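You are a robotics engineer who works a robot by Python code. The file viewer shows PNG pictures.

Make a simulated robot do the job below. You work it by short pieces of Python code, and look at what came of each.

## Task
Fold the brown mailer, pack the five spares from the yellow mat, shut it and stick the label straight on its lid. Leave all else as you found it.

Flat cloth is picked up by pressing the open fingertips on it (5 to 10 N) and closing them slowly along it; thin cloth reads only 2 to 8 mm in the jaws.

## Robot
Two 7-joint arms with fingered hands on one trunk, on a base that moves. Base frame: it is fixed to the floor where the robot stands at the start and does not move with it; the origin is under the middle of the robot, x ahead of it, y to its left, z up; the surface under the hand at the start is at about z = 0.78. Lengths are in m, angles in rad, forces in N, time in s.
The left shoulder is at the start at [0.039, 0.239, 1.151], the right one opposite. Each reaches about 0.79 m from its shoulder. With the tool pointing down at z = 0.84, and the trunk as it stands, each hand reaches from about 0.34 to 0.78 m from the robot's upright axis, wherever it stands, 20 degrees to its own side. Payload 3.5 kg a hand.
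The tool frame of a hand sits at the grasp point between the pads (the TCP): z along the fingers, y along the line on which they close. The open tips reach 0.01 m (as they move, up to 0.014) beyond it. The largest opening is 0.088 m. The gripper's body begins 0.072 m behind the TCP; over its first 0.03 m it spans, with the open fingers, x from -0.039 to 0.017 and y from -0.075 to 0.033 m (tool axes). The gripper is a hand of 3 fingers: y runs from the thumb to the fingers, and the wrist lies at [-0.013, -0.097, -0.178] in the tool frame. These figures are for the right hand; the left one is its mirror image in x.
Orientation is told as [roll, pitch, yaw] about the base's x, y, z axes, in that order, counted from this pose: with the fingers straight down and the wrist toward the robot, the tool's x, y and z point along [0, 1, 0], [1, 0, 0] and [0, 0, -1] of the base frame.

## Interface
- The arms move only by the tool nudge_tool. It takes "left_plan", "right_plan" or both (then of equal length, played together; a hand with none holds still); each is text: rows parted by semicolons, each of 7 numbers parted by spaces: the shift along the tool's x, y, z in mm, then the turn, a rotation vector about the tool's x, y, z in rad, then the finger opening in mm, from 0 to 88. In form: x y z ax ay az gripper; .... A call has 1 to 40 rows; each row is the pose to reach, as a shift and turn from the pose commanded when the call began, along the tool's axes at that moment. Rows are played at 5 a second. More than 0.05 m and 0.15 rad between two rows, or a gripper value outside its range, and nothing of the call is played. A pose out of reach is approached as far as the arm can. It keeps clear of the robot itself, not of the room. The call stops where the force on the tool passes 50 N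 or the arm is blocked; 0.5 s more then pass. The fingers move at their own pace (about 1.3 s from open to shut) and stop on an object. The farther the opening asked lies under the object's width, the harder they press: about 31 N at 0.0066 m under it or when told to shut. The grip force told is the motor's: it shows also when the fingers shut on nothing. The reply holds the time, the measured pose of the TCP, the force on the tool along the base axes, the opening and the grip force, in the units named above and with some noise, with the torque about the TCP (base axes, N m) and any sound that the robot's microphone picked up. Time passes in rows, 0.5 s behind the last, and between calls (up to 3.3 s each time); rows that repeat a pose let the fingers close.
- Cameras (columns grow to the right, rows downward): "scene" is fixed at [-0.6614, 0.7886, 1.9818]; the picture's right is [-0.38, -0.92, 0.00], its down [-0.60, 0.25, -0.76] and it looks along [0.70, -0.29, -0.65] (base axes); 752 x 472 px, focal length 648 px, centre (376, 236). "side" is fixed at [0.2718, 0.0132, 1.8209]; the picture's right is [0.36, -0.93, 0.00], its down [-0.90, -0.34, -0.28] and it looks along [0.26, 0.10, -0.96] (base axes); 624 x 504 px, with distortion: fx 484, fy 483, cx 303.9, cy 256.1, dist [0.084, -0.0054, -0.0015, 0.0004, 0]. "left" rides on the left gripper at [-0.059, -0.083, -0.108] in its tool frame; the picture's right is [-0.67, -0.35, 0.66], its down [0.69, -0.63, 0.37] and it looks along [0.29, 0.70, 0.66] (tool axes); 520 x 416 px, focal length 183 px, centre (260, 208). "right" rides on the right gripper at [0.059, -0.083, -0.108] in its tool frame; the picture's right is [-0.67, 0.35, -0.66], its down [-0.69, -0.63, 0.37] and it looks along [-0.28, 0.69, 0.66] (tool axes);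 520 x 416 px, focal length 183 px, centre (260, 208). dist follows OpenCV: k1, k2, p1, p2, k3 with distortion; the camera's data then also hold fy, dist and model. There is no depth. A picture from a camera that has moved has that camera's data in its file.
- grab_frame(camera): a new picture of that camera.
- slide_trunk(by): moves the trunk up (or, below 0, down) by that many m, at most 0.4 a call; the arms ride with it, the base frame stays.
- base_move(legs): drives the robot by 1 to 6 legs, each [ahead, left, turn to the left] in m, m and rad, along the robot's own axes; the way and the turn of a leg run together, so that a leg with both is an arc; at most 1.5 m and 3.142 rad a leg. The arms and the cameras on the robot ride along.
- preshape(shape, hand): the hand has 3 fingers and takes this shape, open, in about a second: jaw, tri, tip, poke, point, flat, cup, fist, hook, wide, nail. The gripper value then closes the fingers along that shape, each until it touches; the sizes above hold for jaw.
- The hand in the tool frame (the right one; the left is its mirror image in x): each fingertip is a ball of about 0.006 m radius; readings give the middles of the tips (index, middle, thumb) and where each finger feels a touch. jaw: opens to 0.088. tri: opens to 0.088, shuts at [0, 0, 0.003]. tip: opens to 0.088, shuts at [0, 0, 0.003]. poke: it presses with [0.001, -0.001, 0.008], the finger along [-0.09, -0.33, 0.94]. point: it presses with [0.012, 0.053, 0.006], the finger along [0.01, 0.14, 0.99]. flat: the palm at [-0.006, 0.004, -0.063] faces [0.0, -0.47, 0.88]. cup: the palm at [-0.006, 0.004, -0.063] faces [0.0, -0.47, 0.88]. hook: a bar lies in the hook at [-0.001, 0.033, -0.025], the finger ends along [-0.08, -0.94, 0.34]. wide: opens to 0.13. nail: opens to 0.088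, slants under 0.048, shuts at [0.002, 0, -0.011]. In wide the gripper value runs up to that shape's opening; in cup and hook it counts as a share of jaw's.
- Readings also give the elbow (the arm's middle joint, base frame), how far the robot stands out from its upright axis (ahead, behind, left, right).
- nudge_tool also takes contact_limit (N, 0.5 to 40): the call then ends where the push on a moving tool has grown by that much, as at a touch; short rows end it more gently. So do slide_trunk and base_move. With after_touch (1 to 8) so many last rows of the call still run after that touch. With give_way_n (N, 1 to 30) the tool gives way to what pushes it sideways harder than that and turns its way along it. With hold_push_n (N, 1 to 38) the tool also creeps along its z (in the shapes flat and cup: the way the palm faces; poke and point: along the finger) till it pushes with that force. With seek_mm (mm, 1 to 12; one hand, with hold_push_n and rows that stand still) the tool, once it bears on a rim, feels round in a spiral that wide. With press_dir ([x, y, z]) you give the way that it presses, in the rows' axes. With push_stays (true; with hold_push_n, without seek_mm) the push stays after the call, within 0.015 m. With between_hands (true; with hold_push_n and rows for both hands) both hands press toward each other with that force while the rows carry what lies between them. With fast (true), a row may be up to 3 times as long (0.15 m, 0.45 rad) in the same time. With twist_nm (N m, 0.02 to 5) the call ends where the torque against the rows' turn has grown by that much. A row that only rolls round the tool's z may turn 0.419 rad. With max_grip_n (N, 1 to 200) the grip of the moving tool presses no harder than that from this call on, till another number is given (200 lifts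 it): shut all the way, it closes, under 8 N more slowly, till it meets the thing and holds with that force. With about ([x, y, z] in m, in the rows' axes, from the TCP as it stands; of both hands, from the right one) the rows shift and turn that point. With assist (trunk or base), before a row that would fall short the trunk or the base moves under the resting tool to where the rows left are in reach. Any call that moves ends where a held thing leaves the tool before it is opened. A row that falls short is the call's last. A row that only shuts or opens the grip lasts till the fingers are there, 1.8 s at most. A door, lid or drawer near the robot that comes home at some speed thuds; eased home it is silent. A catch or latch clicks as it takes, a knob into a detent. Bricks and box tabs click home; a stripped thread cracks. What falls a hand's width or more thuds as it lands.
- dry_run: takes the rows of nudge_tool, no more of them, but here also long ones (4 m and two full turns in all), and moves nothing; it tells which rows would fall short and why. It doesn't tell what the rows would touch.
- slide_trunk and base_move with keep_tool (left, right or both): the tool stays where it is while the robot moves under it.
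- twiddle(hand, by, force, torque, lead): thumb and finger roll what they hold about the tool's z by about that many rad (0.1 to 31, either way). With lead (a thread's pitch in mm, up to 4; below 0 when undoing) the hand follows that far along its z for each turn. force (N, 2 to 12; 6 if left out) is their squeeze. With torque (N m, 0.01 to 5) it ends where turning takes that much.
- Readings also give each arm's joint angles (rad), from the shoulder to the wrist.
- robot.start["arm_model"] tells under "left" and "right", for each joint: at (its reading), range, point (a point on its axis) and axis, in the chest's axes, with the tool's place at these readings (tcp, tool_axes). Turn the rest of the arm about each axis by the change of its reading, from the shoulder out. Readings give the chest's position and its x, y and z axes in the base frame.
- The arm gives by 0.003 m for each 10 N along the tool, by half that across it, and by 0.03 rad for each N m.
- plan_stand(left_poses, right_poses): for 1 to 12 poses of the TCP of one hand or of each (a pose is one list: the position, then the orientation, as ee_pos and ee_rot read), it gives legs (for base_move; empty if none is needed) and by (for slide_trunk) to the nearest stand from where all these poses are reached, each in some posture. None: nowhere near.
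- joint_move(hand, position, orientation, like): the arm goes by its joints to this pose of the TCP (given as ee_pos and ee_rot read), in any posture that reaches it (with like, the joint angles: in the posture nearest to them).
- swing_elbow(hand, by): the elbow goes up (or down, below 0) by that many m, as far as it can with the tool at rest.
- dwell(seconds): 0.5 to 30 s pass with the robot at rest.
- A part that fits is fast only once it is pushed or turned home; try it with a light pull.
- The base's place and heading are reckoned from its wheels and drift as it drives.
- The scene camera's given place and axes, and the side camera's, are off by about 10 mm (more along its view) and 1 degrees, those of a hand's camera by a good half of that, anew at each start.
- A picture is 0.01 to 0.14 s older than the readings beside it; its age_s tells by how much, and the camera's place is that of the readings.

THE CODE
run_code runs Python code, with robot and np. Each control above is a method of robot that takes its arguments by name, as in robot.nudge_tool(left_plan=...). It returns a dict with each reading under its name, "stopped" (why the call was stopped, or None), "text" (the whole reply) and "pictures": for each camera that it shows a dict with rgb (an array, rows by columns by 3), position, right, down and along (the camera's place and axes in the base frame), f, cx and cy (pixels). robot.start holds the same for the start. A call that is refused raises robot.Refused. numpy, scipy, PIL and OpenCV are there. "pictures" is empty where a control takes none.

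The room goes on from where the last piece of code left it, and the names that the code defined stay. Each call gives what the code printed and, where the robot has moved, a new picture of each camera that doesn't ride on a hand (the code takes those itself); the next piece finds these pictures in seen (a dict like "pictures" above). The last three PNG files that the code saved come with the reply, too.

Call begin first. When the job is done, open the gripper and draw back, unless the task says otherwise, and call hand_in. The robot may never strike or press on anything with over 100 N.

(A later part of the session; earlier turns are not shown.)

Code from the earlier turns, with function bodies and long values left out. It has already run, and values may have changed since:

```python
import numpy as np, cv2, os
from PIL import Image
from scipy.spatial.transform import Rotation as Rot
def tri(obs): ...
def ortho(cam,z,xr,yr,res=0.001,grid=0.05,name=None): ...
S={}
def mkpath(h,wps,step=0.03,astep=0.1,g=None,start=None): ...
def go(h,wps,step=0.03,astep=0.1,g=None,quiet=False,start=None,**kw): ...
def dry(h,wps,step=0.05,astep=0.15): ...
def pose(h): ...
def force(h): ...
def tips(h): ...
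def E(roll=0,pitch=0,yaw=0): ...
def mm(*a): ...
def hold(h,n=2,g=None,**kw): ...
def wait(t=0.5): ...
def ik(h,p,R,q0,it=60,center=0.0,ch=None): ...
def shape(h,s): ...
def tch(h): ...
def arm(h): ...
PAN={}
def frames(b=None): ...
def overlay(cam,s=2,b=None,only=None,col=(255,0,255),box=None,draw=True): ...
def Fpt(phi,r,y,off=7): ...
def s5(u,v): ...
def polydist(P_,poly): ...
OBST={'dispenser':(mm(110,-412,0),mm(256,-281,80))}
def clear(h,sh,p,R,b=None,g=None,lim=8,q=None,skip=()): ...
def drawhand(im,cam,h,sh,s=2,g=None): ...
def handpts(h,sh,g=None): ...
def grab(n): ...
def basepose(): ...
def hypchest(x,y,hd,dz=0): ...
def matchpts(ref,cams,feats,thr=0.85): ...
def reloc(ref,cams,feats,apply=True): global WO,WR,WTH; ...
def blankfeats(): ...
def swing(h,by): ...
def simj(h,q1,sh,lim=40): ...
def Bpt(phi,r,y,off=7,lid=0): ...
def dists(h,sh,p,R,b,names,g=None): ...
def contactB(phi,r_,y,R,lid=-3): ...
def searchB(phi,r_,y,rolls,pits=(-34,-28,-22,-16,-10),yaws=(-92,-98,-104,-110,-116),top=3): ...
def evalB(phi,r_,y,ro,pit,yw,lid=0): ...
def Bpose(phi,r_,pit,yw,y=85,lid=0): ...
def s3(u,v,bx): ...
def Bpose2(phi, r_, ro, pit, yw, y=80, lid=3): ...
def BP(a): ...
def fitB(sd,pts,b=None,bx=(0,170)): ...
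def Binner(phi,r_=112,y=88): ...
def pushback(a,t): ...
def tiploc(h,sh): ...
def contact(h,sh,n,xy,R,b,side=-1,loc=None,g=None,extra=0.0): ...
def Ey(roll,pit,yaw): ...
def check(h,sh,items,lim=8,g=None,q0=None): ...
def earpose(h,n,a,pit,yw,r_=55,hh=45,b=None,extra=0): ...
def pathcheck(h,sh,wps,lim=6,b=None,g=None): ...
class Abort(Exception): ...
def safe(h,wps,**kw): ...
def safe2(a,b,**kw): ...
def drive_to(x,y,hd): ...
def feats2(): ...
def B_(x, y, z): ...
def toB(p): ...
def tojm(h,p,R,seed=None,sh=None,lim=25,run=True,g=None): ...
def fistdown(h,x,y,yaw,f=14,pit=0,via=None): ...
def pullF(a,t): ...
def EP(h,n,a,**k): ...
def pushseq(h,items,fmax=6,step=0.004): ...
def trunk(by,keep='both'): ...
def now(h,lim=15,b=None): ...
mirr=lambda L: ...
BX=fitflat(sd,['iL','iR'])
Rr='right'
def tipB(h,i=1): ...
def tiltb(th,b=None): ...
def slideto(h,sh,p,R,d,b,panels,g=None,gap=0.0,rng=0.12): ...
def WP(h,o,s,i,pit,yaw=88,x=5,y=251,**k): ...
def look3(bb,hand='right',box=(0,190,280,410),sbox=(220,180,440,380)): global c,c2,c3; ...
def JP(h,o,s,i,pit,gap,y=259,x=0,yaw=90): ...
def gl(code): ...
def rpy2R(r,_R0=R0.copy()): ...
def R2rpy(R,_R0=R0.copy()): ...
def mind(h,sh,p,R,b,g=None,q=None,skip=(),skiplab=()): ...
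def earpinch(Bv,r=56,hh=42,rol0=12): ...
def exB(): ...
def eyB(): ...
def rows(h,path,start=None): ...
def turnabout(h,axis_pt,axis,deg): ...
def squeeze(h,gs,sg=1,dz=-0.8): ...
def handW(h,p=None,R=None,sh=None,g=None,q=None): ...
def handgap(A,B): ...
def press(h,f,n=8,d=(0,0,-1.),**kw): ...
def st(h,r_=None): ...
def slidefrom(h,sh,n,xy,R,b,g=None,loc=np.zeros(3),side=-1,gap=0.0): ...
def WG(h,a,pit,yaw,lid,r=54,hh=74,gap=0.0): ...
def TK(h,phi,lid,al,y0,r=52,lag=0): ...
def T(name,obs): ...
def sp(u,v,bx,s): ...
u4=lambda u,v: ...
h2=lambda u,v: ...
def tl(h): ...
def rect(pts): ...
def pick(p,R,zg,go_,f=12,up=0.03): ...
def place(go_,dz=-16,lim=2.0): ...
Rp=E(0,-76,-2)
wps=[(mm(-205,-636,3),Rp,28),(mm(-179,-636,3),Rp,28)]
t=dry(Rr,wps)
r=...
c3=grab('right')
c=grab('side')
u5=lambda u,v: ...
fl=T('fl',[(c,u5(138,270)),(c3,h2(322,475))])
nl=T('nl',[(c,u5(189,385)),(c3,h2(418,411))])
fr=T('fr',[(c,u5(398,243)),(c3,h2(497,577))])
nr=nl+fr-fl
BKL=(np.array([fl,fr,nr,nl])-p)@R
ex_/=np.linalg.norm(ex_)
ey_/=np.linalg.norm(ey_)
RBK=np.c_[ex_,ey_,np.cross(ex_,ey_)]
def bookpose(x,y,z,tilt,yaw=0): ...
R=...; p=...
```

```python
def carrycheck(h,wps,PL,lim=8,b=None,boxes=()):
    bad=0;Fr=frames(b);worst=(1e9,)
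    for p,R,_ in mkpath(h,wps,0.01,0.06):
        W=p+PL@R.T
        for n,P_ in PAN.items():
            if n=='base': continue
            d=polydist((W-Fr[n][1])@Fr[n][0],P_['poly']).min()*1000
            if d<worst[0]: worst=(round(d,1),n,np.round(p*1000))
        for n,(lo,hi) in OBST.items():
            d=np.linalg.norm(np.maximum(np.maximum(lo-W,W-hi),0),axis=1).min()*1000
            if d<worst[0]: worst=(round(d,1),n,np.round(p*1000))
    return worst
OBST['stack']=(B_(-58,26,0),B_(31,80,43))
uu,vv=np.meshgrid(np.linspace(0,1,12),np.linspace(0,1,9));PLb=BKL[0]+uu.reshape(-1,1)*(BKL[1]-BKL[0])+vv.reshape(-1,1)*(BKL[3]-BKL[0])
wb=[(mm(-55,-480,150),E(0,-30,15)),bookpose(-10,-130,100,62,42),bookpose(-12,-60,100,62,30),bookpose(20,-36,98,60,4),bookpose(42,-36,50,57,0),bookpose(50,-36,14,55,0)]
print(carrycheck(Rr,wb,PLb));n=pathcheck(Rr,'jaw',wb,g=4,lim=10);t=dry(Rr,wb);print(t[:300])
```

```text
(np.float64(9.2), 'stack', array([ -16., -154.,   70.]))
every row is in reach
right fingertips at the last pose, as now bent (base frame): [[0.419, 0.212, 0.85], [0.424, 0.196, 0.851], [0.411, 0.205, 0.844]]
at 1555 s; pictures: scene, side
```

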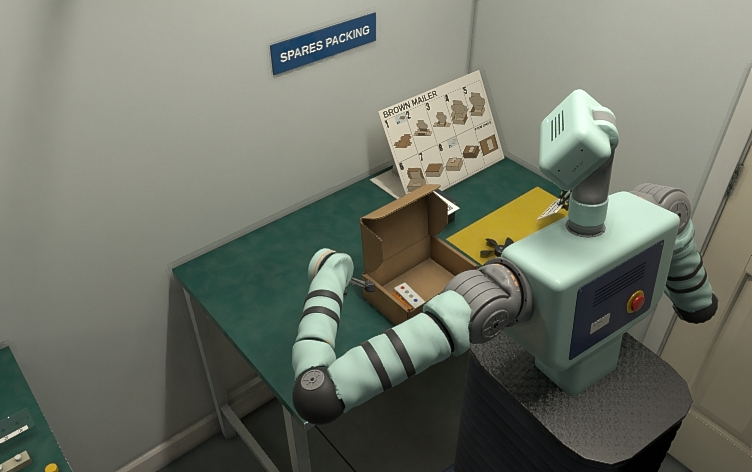

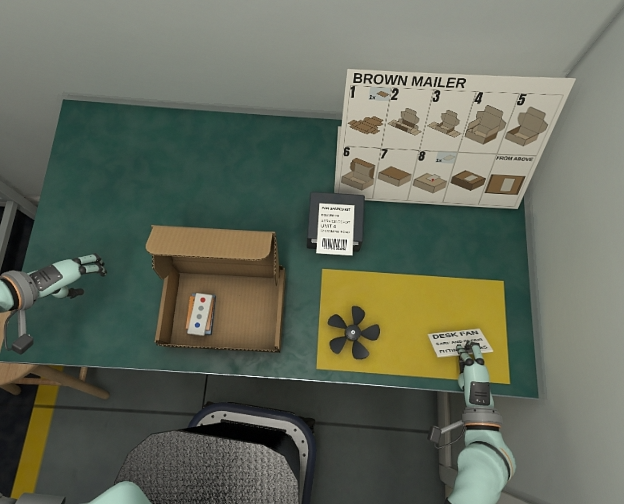

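```python
safe(Rr,wb[:4],step=0.015,astep=0.06);arm(Rr);print(tch(Rr))
c3=grab('right');Image.fromarray(overlay(c3,2)).save('a.png')
safe(Rr,wb[4:],step=0.006,astep=0.04,contact_limit=2.5);arm(Rr)
c3=grab('right');Image.fromarray(overlay(c3,2)).save('c.png')
c=grab('side');Image.fromarray(overlay(c,4,box=(110,190,340,400))).save('b.png')
```

```text
right p [ -38.9 -154.4  156.4] rpy [  2.1 -32.1  -7. ] F [-0.3 -0.3 -0.2] w 0.0004 gf 9.6
right q [0.326, -0.049, -0.873, 2.136, -0.265, -1.768, 1.311] elbow [-352. -347.   91.] wrist [-218. -155.  257.]
[[0.0045, -0.0022, 0.0035], [-0.009, 0.0, 0.003], [0.0002, -0.0045, 0.0026]]
right p [ -14.6 -155.4   70.3] rpy [  3.2 -36.7 -11.4] F [ 0.3 -0.2 -0.9] w 0.0009 gf 10.5
right q [0.363, 0.079, -0.981, 1.85, -0.457, -1.609, 1.676] elbow [-343. -383.   91.] wrist [-202. -142.  156.]
at 1567 s; pictures: scene, side, a.png, c.png, b.png
```

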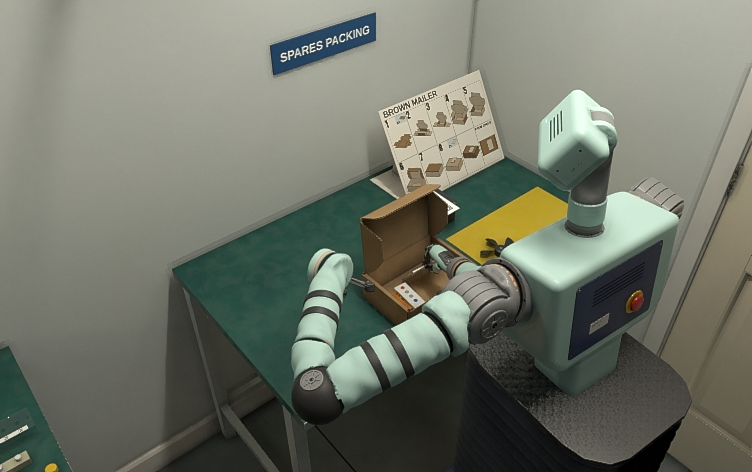

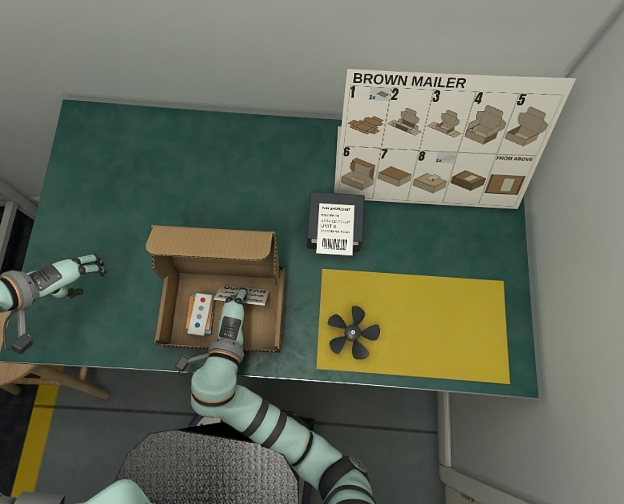

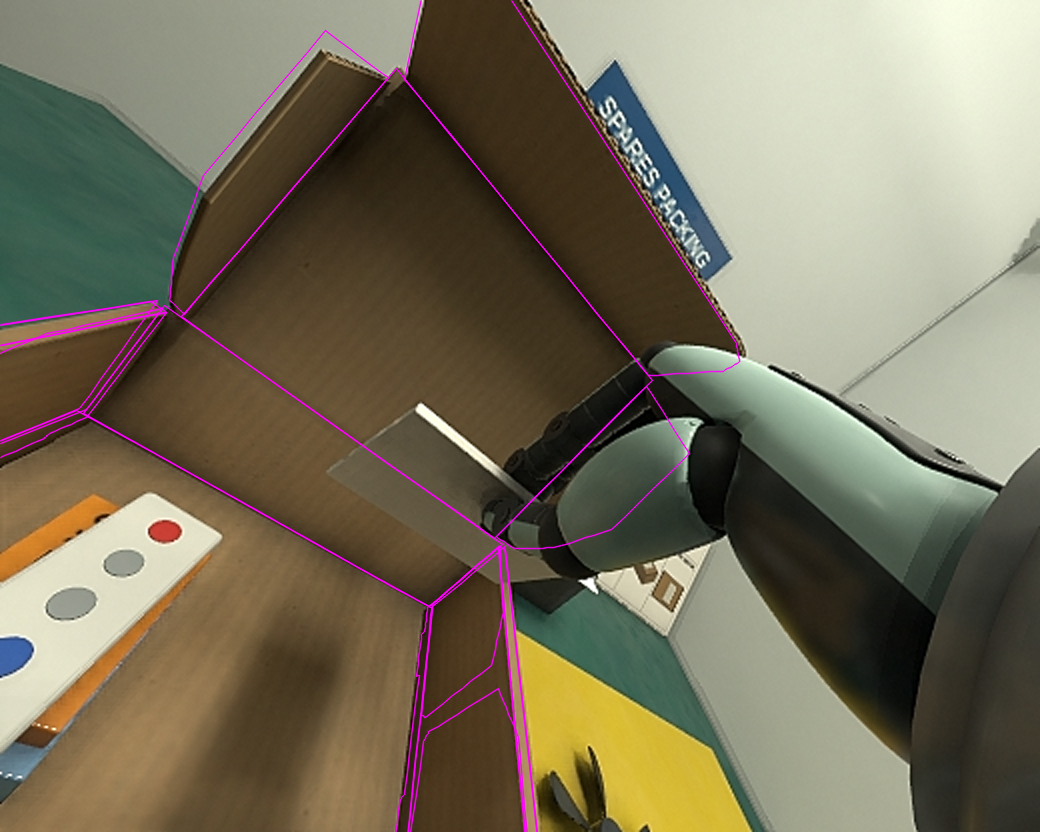

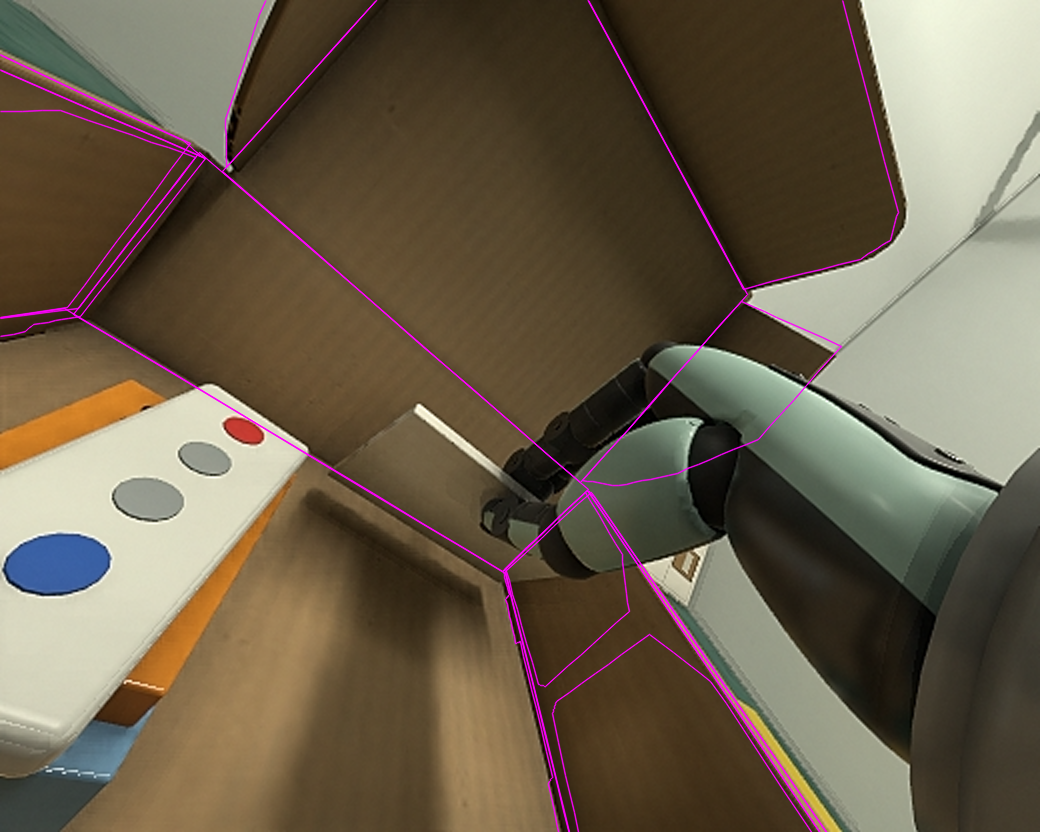

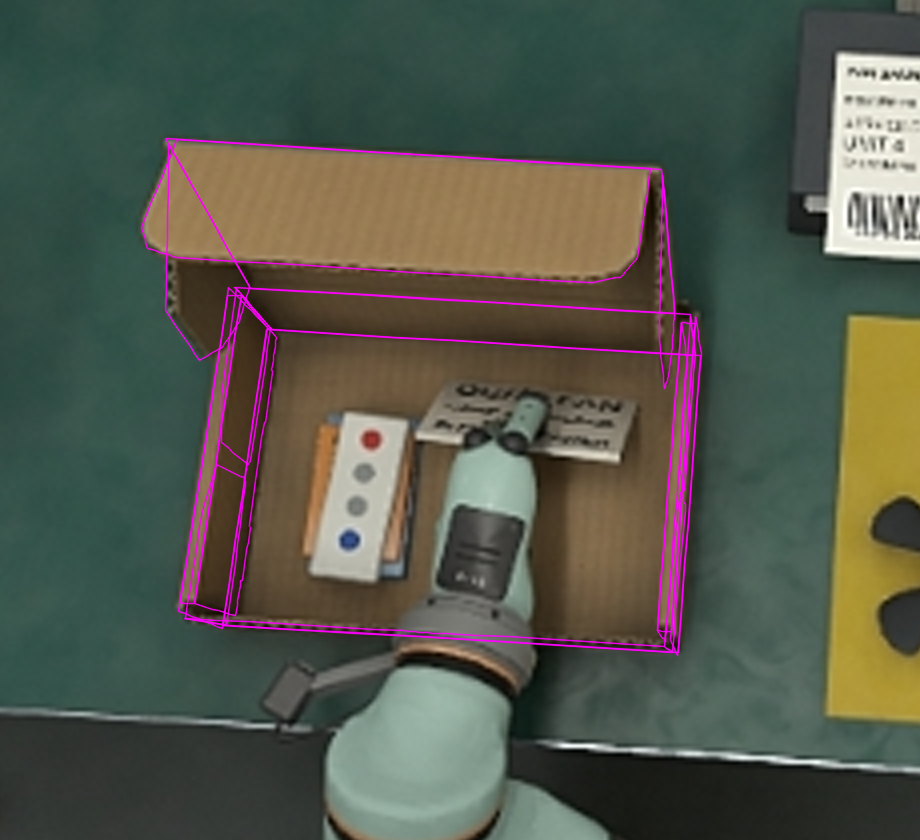

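```python
p,R=pose(Rr)
r=go(Rr,[(p+mm(0,0,-10),R),(p+mm(-4,0,-14),R)],step=0.002,contact_limit=2.5);print(tch(Rr))
c3=grab('right');Image.fromarray(overlay(c3,2,draw=False)).save('a.png')
p,R=pose(Rr)
r=go(Rr,[(p,R,8)],quiet=True);hold(Rr,2,8);hold(Rr,3,16);hold(Rr,3,26)
c3=grab('right');Image.fromarray(overlay(c3,2,draw=False)).save('b.png')
r=go(Rr,[(p+mm(-14,0,3),R),(p+mm(-22,0,20),R)],step=0.003);wait(0.5)
c3=grab('right');Image.fromarray(overlay(c3,2,draw=False)).save('c.png')
```

```text
right p [ -19.4 -154.4   57.1] rpy [  3.2 -36.7 -11.4] F [0.6 0.3 0.6] w 0.0003 gf 10.0
[[0.0054, -0.0015, 0.0026], [-0.0086, 0.0006, 0.0029], [0.0009, -0.0058, 0.0023]]
right p [ -41.7 -154.4   76.2] rpy [  3.2 -36.8 -11.5] F [ 0.7  0.1 -0.6] w 0.0288 gf 0.1
at 1576 s; pictures: scene, side, a.png, b.png, c.png
```

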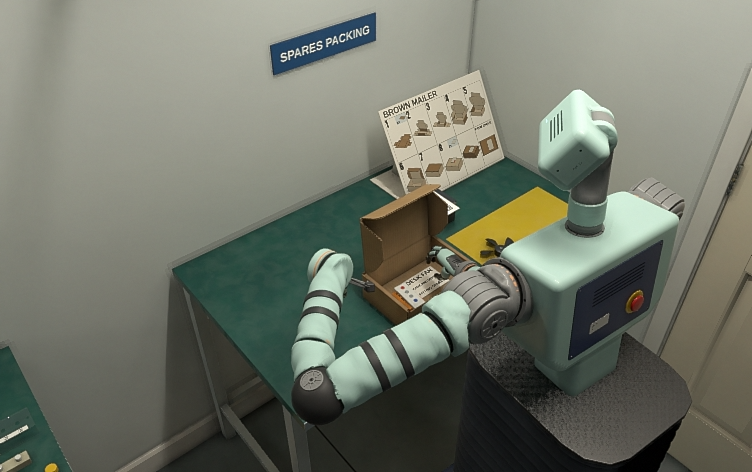

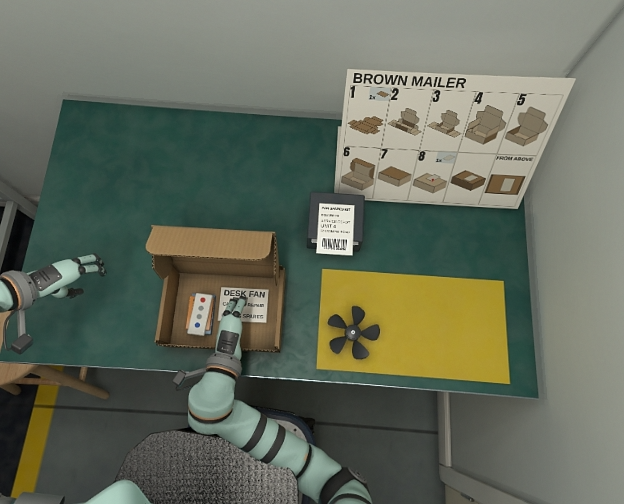

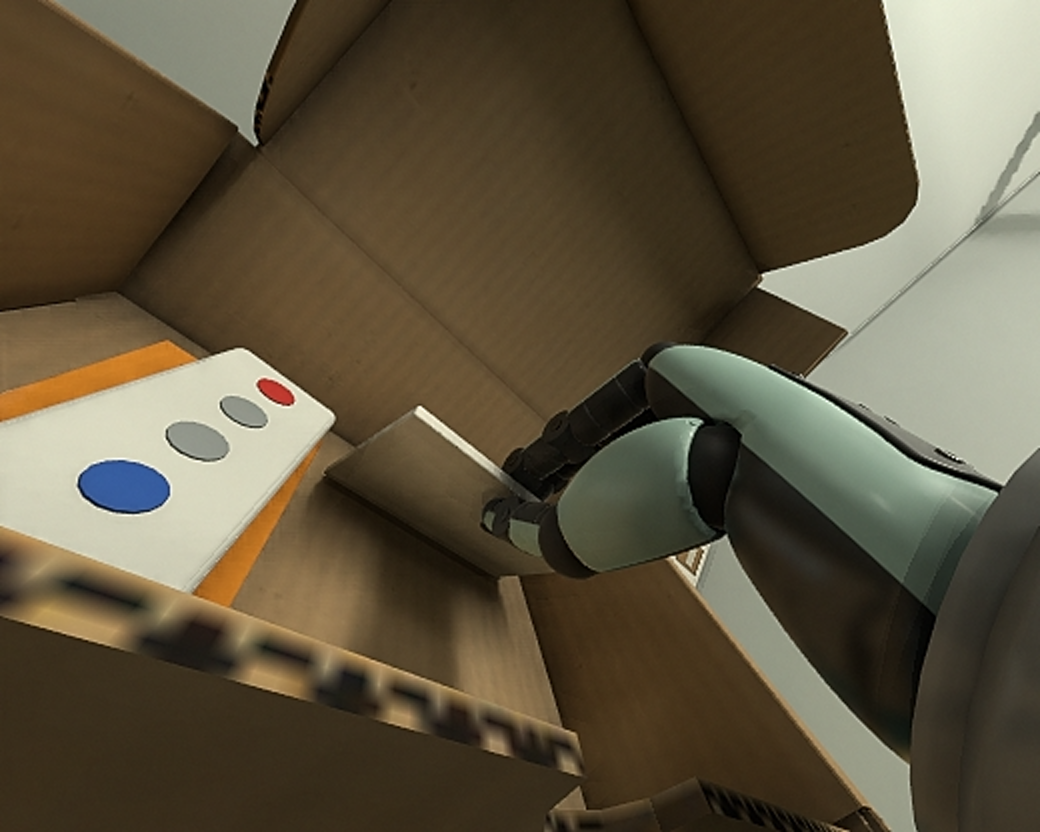

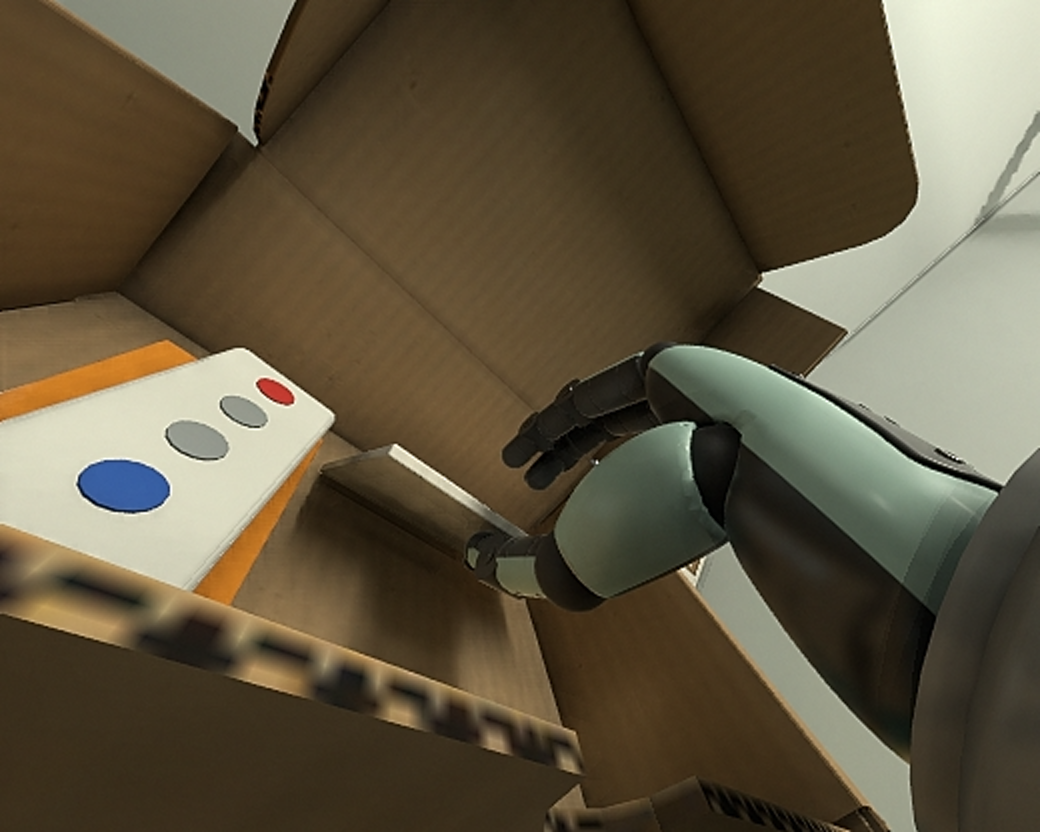

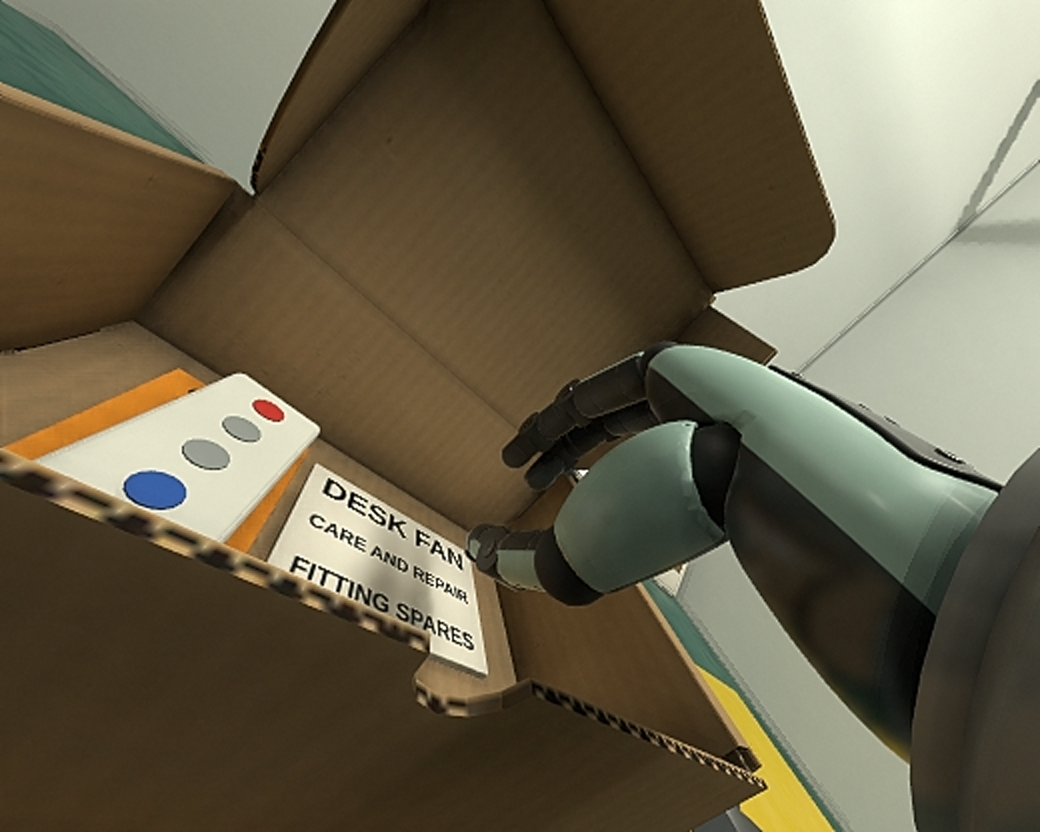

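```python
p,R=pose(Rr)
out=[(p+mm(-8,0,45),E(0,-25,5),30),(B_(-45,-70,125),Ey(0,-12,35),30),(mm(-75,-330,115),E(0,-5,40),30),(mm(-20,-440,75),E(0,-20,20),30)]
n=pathcheck(Rr,'jaw',out,g=30,lim=10);t=dry(Rr,out);assert n==0 and 'every row' in t,t
safe(Rr,out,step=0.018,quiet=True);wait(0.5)
v1=grab('right');c=grab('side');Image.fromarray(overlay(c,4,box=(110,190,400,400))).save('b.png')
Image.fromarray(overlay(v1,2,draw=False)).save('a.png')
safe(Rr,[(mm(-45,-440,62),E(0,0,10),30)],step=0.018,quiet=True)
shape(Rr,'tri')
for g in (60,48,40,33,26):
    hold(Rr,4,g);print(g,S['right_gripper_width'],tl(Rr).tolist())
v2=grab('right');Image.fromarray(overlay(v2,2,draw=False)).save('c.png')
```

```text
60 0.0588 [[6.6, 35.7, 3.9], [-6.0, 36.7, 2.2], [-0.0, -35.5, 2.3]]
48 0.0484 [[7.5, 30.1, 4.4], [-7.6, 30.1, 2.4], [0.1, -29.7, 1.5]]
40 0.0398 [[6.7, 26.5, 4.5], [-7.9, 25.8, 3.5], [0.5, -27.1, 2.2]]
33 0.0332 [[6.9, 21.4, 3.3], [-6.9, 23.3, 3.4], [-0.1, -23.6, 2.8]]
26 0.0272 [[6.6, 19.3, 3.0], [-7.5, 19.2, 3.1], [0.4, -20.1, 2.5]]
at 1591 s; pictures: scene, side, b.png, a.png, c.png
```

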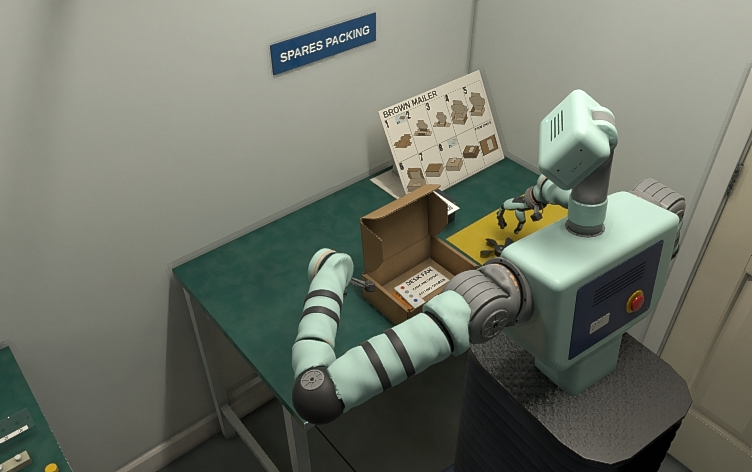

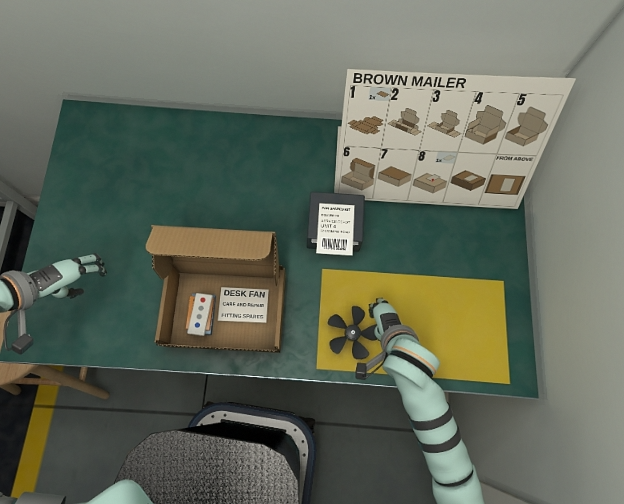

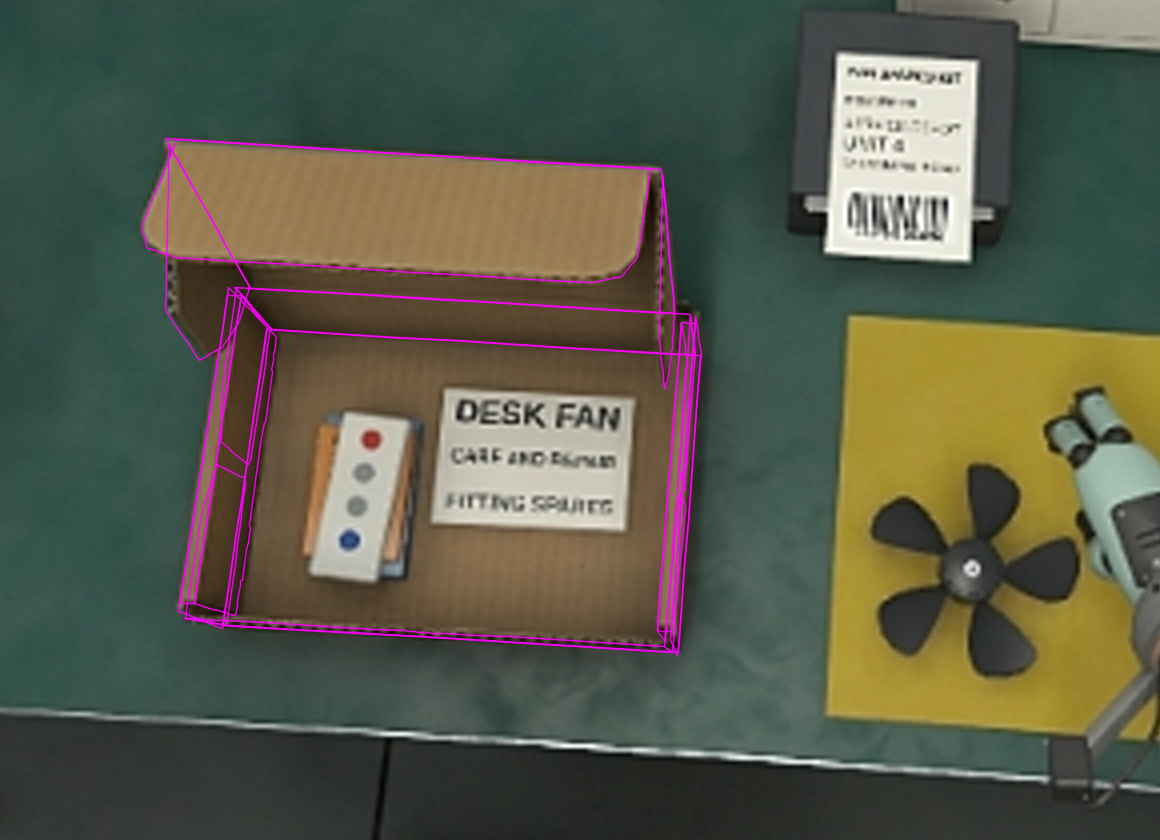

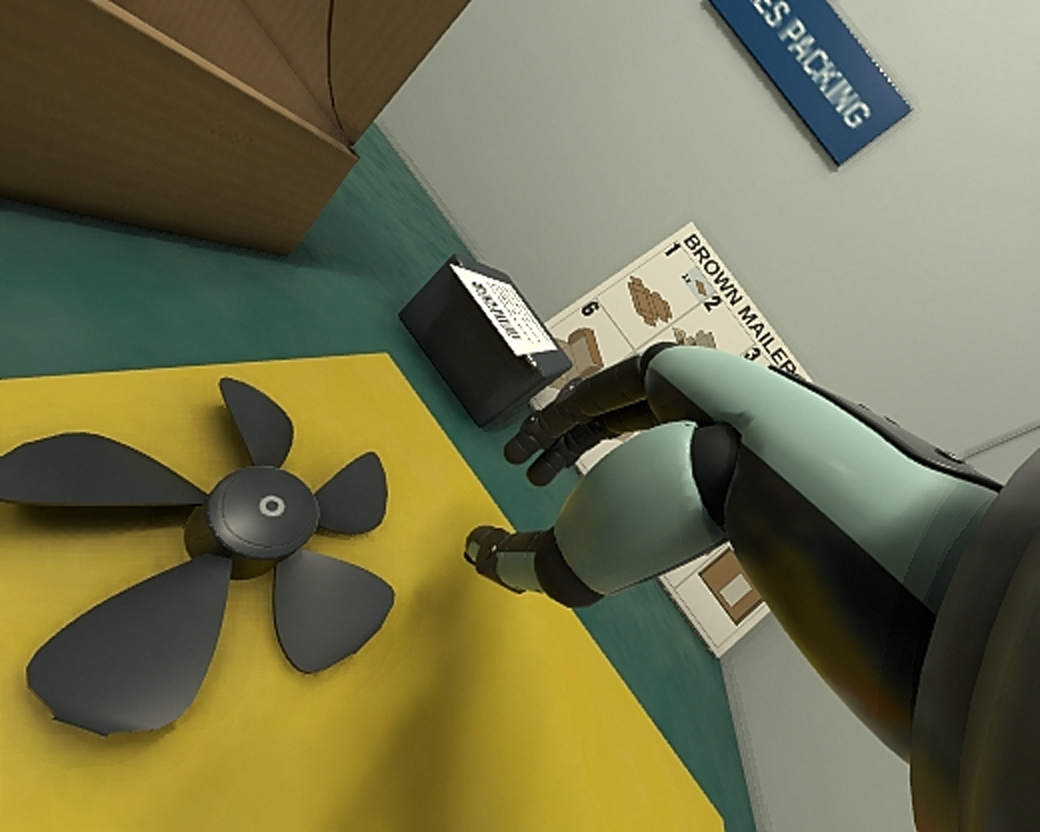

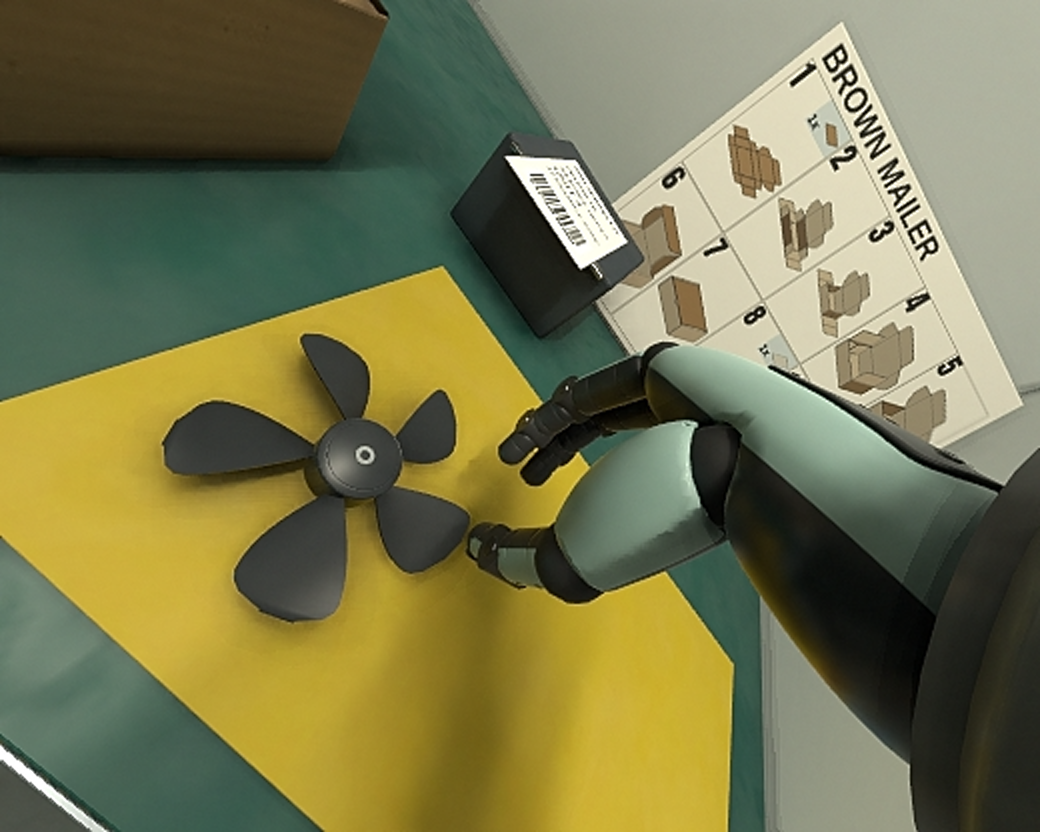

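```python
hub=T('hub',[(c,sp(971,568,(110,190),4)),(v1,h2(271,506)),(v2,h2(365,455))])
def pol(p): d=(p-hub)*1000;return (round(np.hypot(d[0],d[1]),1),round(np.degrees(np.arctan2(d[1],d[0]))),round(p[2]*1000,1))
for nm,a,b_ in [('C root hi',(232,557),(346,498)),('C root lo',(196,557),(321,497)),('B root hi',(303,550),(392,487)),('B root lo',(276,563),(377,497)),('B tip a',(394,597),(469,520)),('B tip b',(310,673),(413,572)),('E tip',(222,379),(302,337)),('A tip',(373,452),(441,390)),('D root',(207,497),(314,447))]:
    p_,res=tri([(v1,h2(*a)),(v2,h2(*b_))]);print(nm,pol(p_),np.round(res,1).tolist())
ims=[ortho(v,0.012,(hub[0]-0.07,hub[0]+0.07),(hub[1]-0.07,hub[1]+0.07),0.00025,grid=0.02) for v in (c,v2)]
Image.fromarray(np.hstack(ims)).save('a.png')
im=overlay(v1,6,draw=False,box=(60,200,210,320));Image.fromarray(np.clip((im/255.)**0.55*255,0,255).astype(np.uint8)).save('b.png')
```

```text
hub [ -59.2 -394.3   20. ] 
C root hi (np.float64(18.9), -151, np.float64(18.9)) [[0.9, -0.2], [-0.6, 0.2]]
C root lo (np.float64(21.1), -171, np.float64(12.9)) [[1.2, -0.2], [-0.8, 0.2]]
B root hi (np.float64(18.2), -85, np.float64(17.6)) [[-0.6, 0.1], [0.4, -0.1]]
B root lo (np.float64(17.9), -107, np.float64(14.1)) [[0.6, -0.1], [-0.4, 0.1]]
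B tip a (np.float64(54.3), -73, np.float64(22.7)) [[0.2, -0.0], [-0.2, 0.0]]
B tip b (np.float64(53.8), -102, np.float64(5.9)) [[0.5, -0.1], [-0.3, 0.1]]
E tip (np.float64(55.0), 76, np.float64(18.2)) [[0.1, 0.0], [-0.0, 0.0]]
A tip (np.float64(52.6), 3, np.float64(20.6)) [[0.4, -0.0], [-0.4, 0.0]]
D root (np.float64(16.6), 123, np.float64(10.4)) [[-0.1, 0.0], [0.1, -0.0]]
at 1591 s; pictures: a.png, b.png
```

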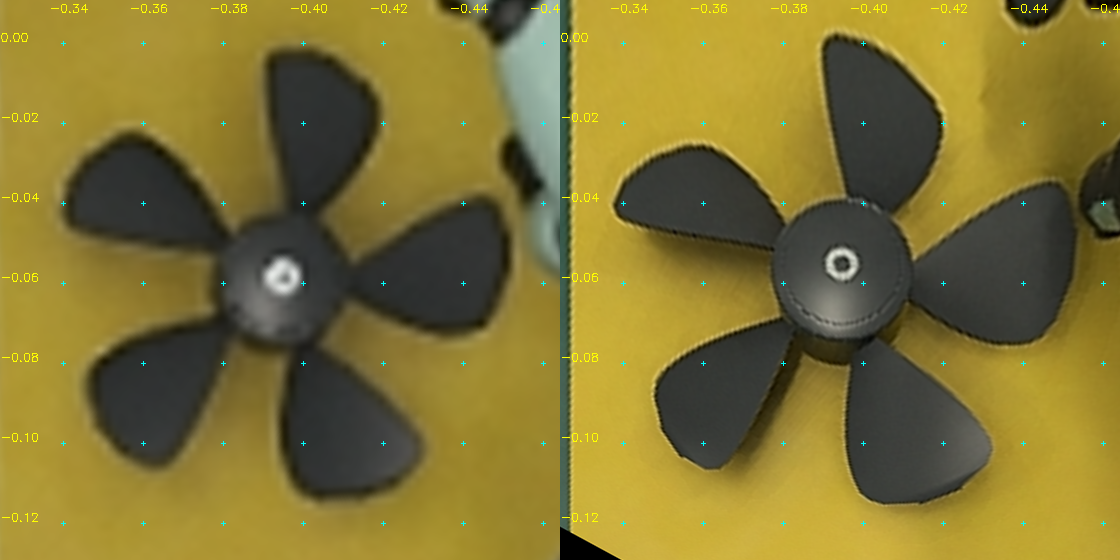

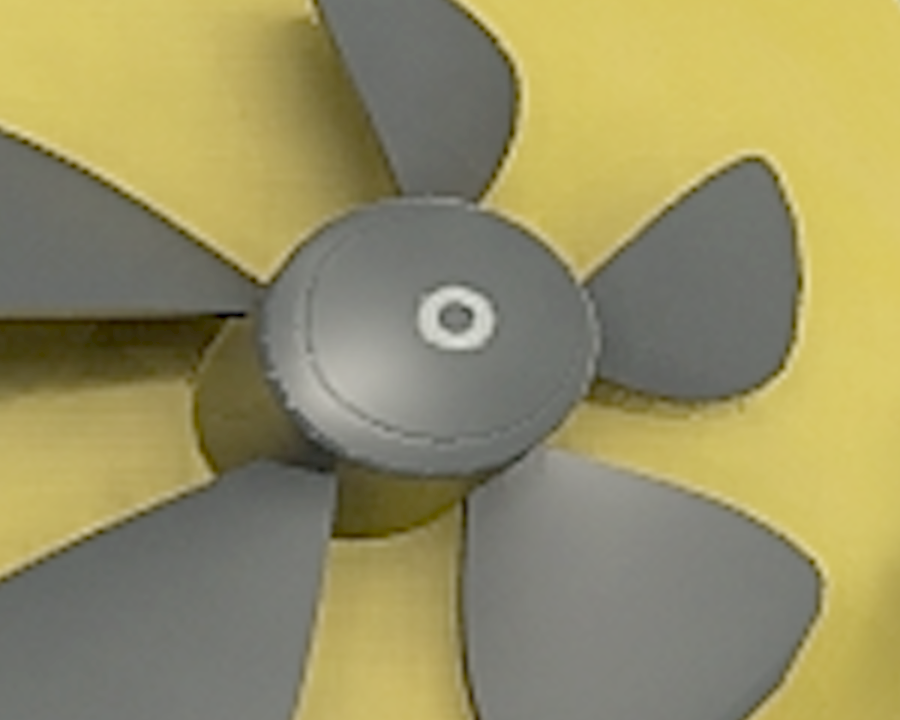

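```python
shape(Rr,'tip')
for g in (48,31,38):
    hold(Rr,4,g);print(g,S['right_gripper_width'],tl(Rr).tolist())
tt=tl(Rr);ctr=(tt[0]+tt[2])/2;dv=tt[0]-tt[2];skew=np.degrees(np.arctan2(dv[0],dv[1]));print(ctr,skew)
Rf_=E(0,0,8.5-skew);pf=np.r_[hub[:2],0]+0.0064*np.array([np.cos(np.radians(98.5)),np.sin(np.radians(98.5)),0])-Rf_@mm(ctr[0],ctr[1],0)
safe(Rr,[(pf+mm(0,0,55),Rf_,38),(pf+mm(0,0,34),Rf_,38)],step=0.008);wait(0.5)
print([pol(t_) for t_ in tips(Rr)])
c3=grab('right');Image.fromarray(overlay(c3,4,draw=False,box=(130,130,390,380))).save('c.png')
```

```text
48 0.0489 [[-0.1, 30.6, 2.9], [-7.6, -2.8, -40.9], [0.1, -30.4, 1.8]]
31 0.0304 [[0.0, 21.3, 2.8], [-7.6, -2.8, -40.9], [0.3, -21.9, 3.1]]
38 0.036 [[-0.1, 23.7, 3.3], [-7.6, -2.8, -40.9], [-0.4, -24.6, 2.3]]
[-0.25 -0.45  2.8 ] 0.35586983062187855
right p [ -61.3 -387.3   34. ] rpy [0.1 0.2 8.3] F [0.  0.1 0.6] w 0.0361 gf 0.0
[(np.float64(23.6), 26, np.float64(30.4)), (np.float64(3.9), -165, np.float64(74.7)), (np.float64(26.7), 173, np.float64(31.6))]
at 1599 s; pictures: scene, side, c.png
```

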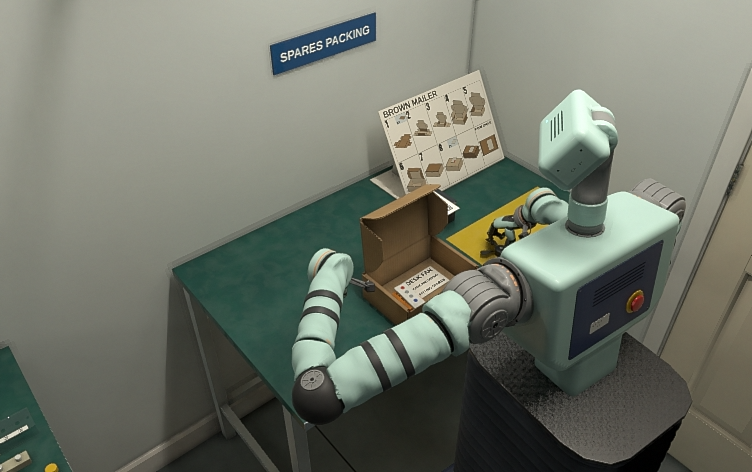

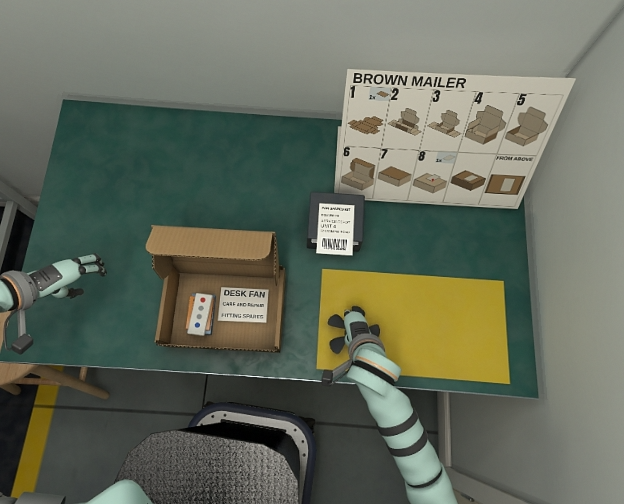

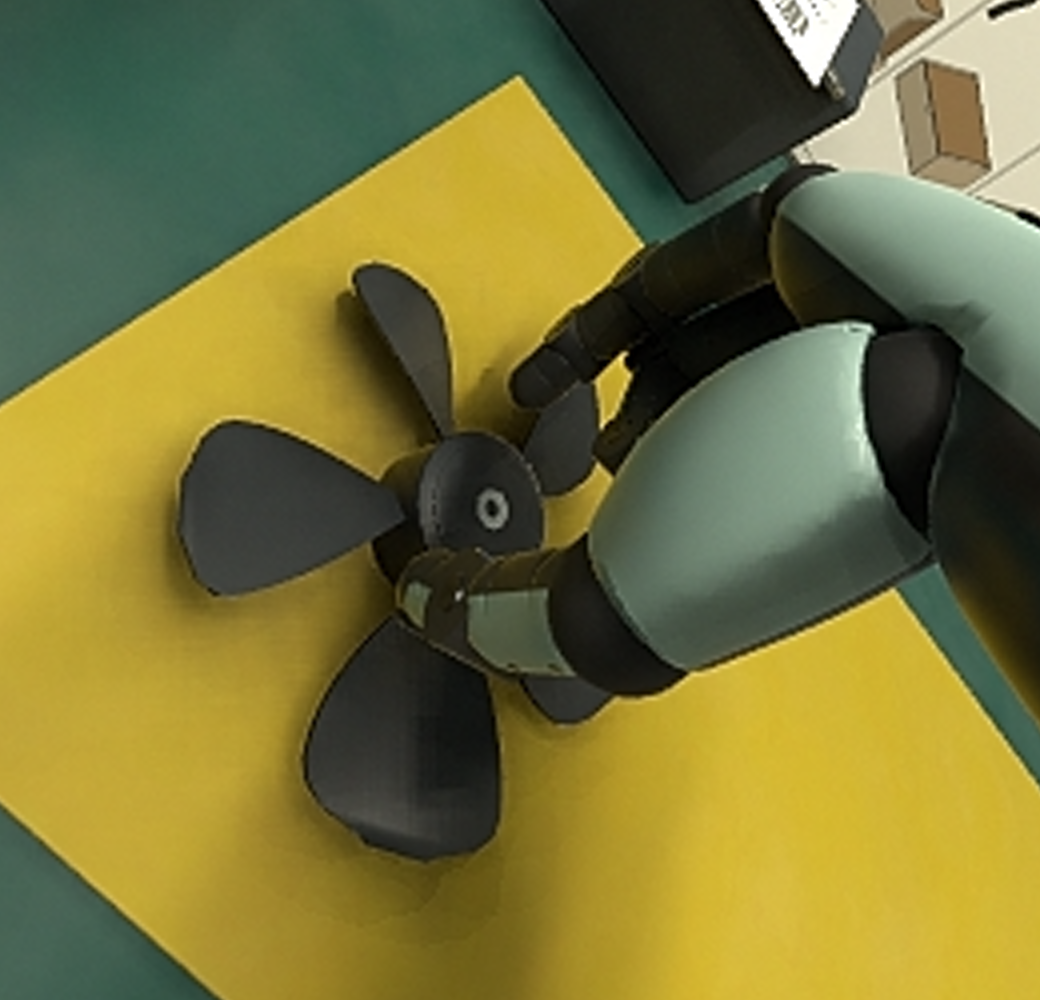

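```python
p,R=pose(Rr)
safe(Rr,[(p+mm(1.5,0,-4),R,41)],step=0.002,quiet=True);hold(Rr,3,41);wait(0.5);print([pol(t_) for t_ in tips(Rr)])
p,R=pose(Rr)
r=go(Rr,[(np.r_[p[:2],0.0145],R)],step=0.001,contact_limit=1.5);print([pol(t_) for t_ in tips(Rr)],tch(Rr))
c3=grab('right');Image.fromarray(overlay(c3,4,draw=False,box=(130,130,390,380))).save('c.png')
```

```text
[(np.float64(29.6), 27, np.float64(27.6)), (np.float64(1.9), 133, np.float64(71.7)), (np.float64(27.6), 167, np.float64(27.8))]
right p [ -60.2 -386.4   14.6] rpy [0.1 0.2 8.3] F [-0.1  0.9 -0.6] w 0.0397 gf 0.1
[(np.float64(27.8), 26, np.float64(11.4)), (np.float64(2.5), -179, np.float64(55.5)), (np.float64(28.6), 170, np.float64(11.6))] None
at 1605 s; pictures: scene, side, c.png
```

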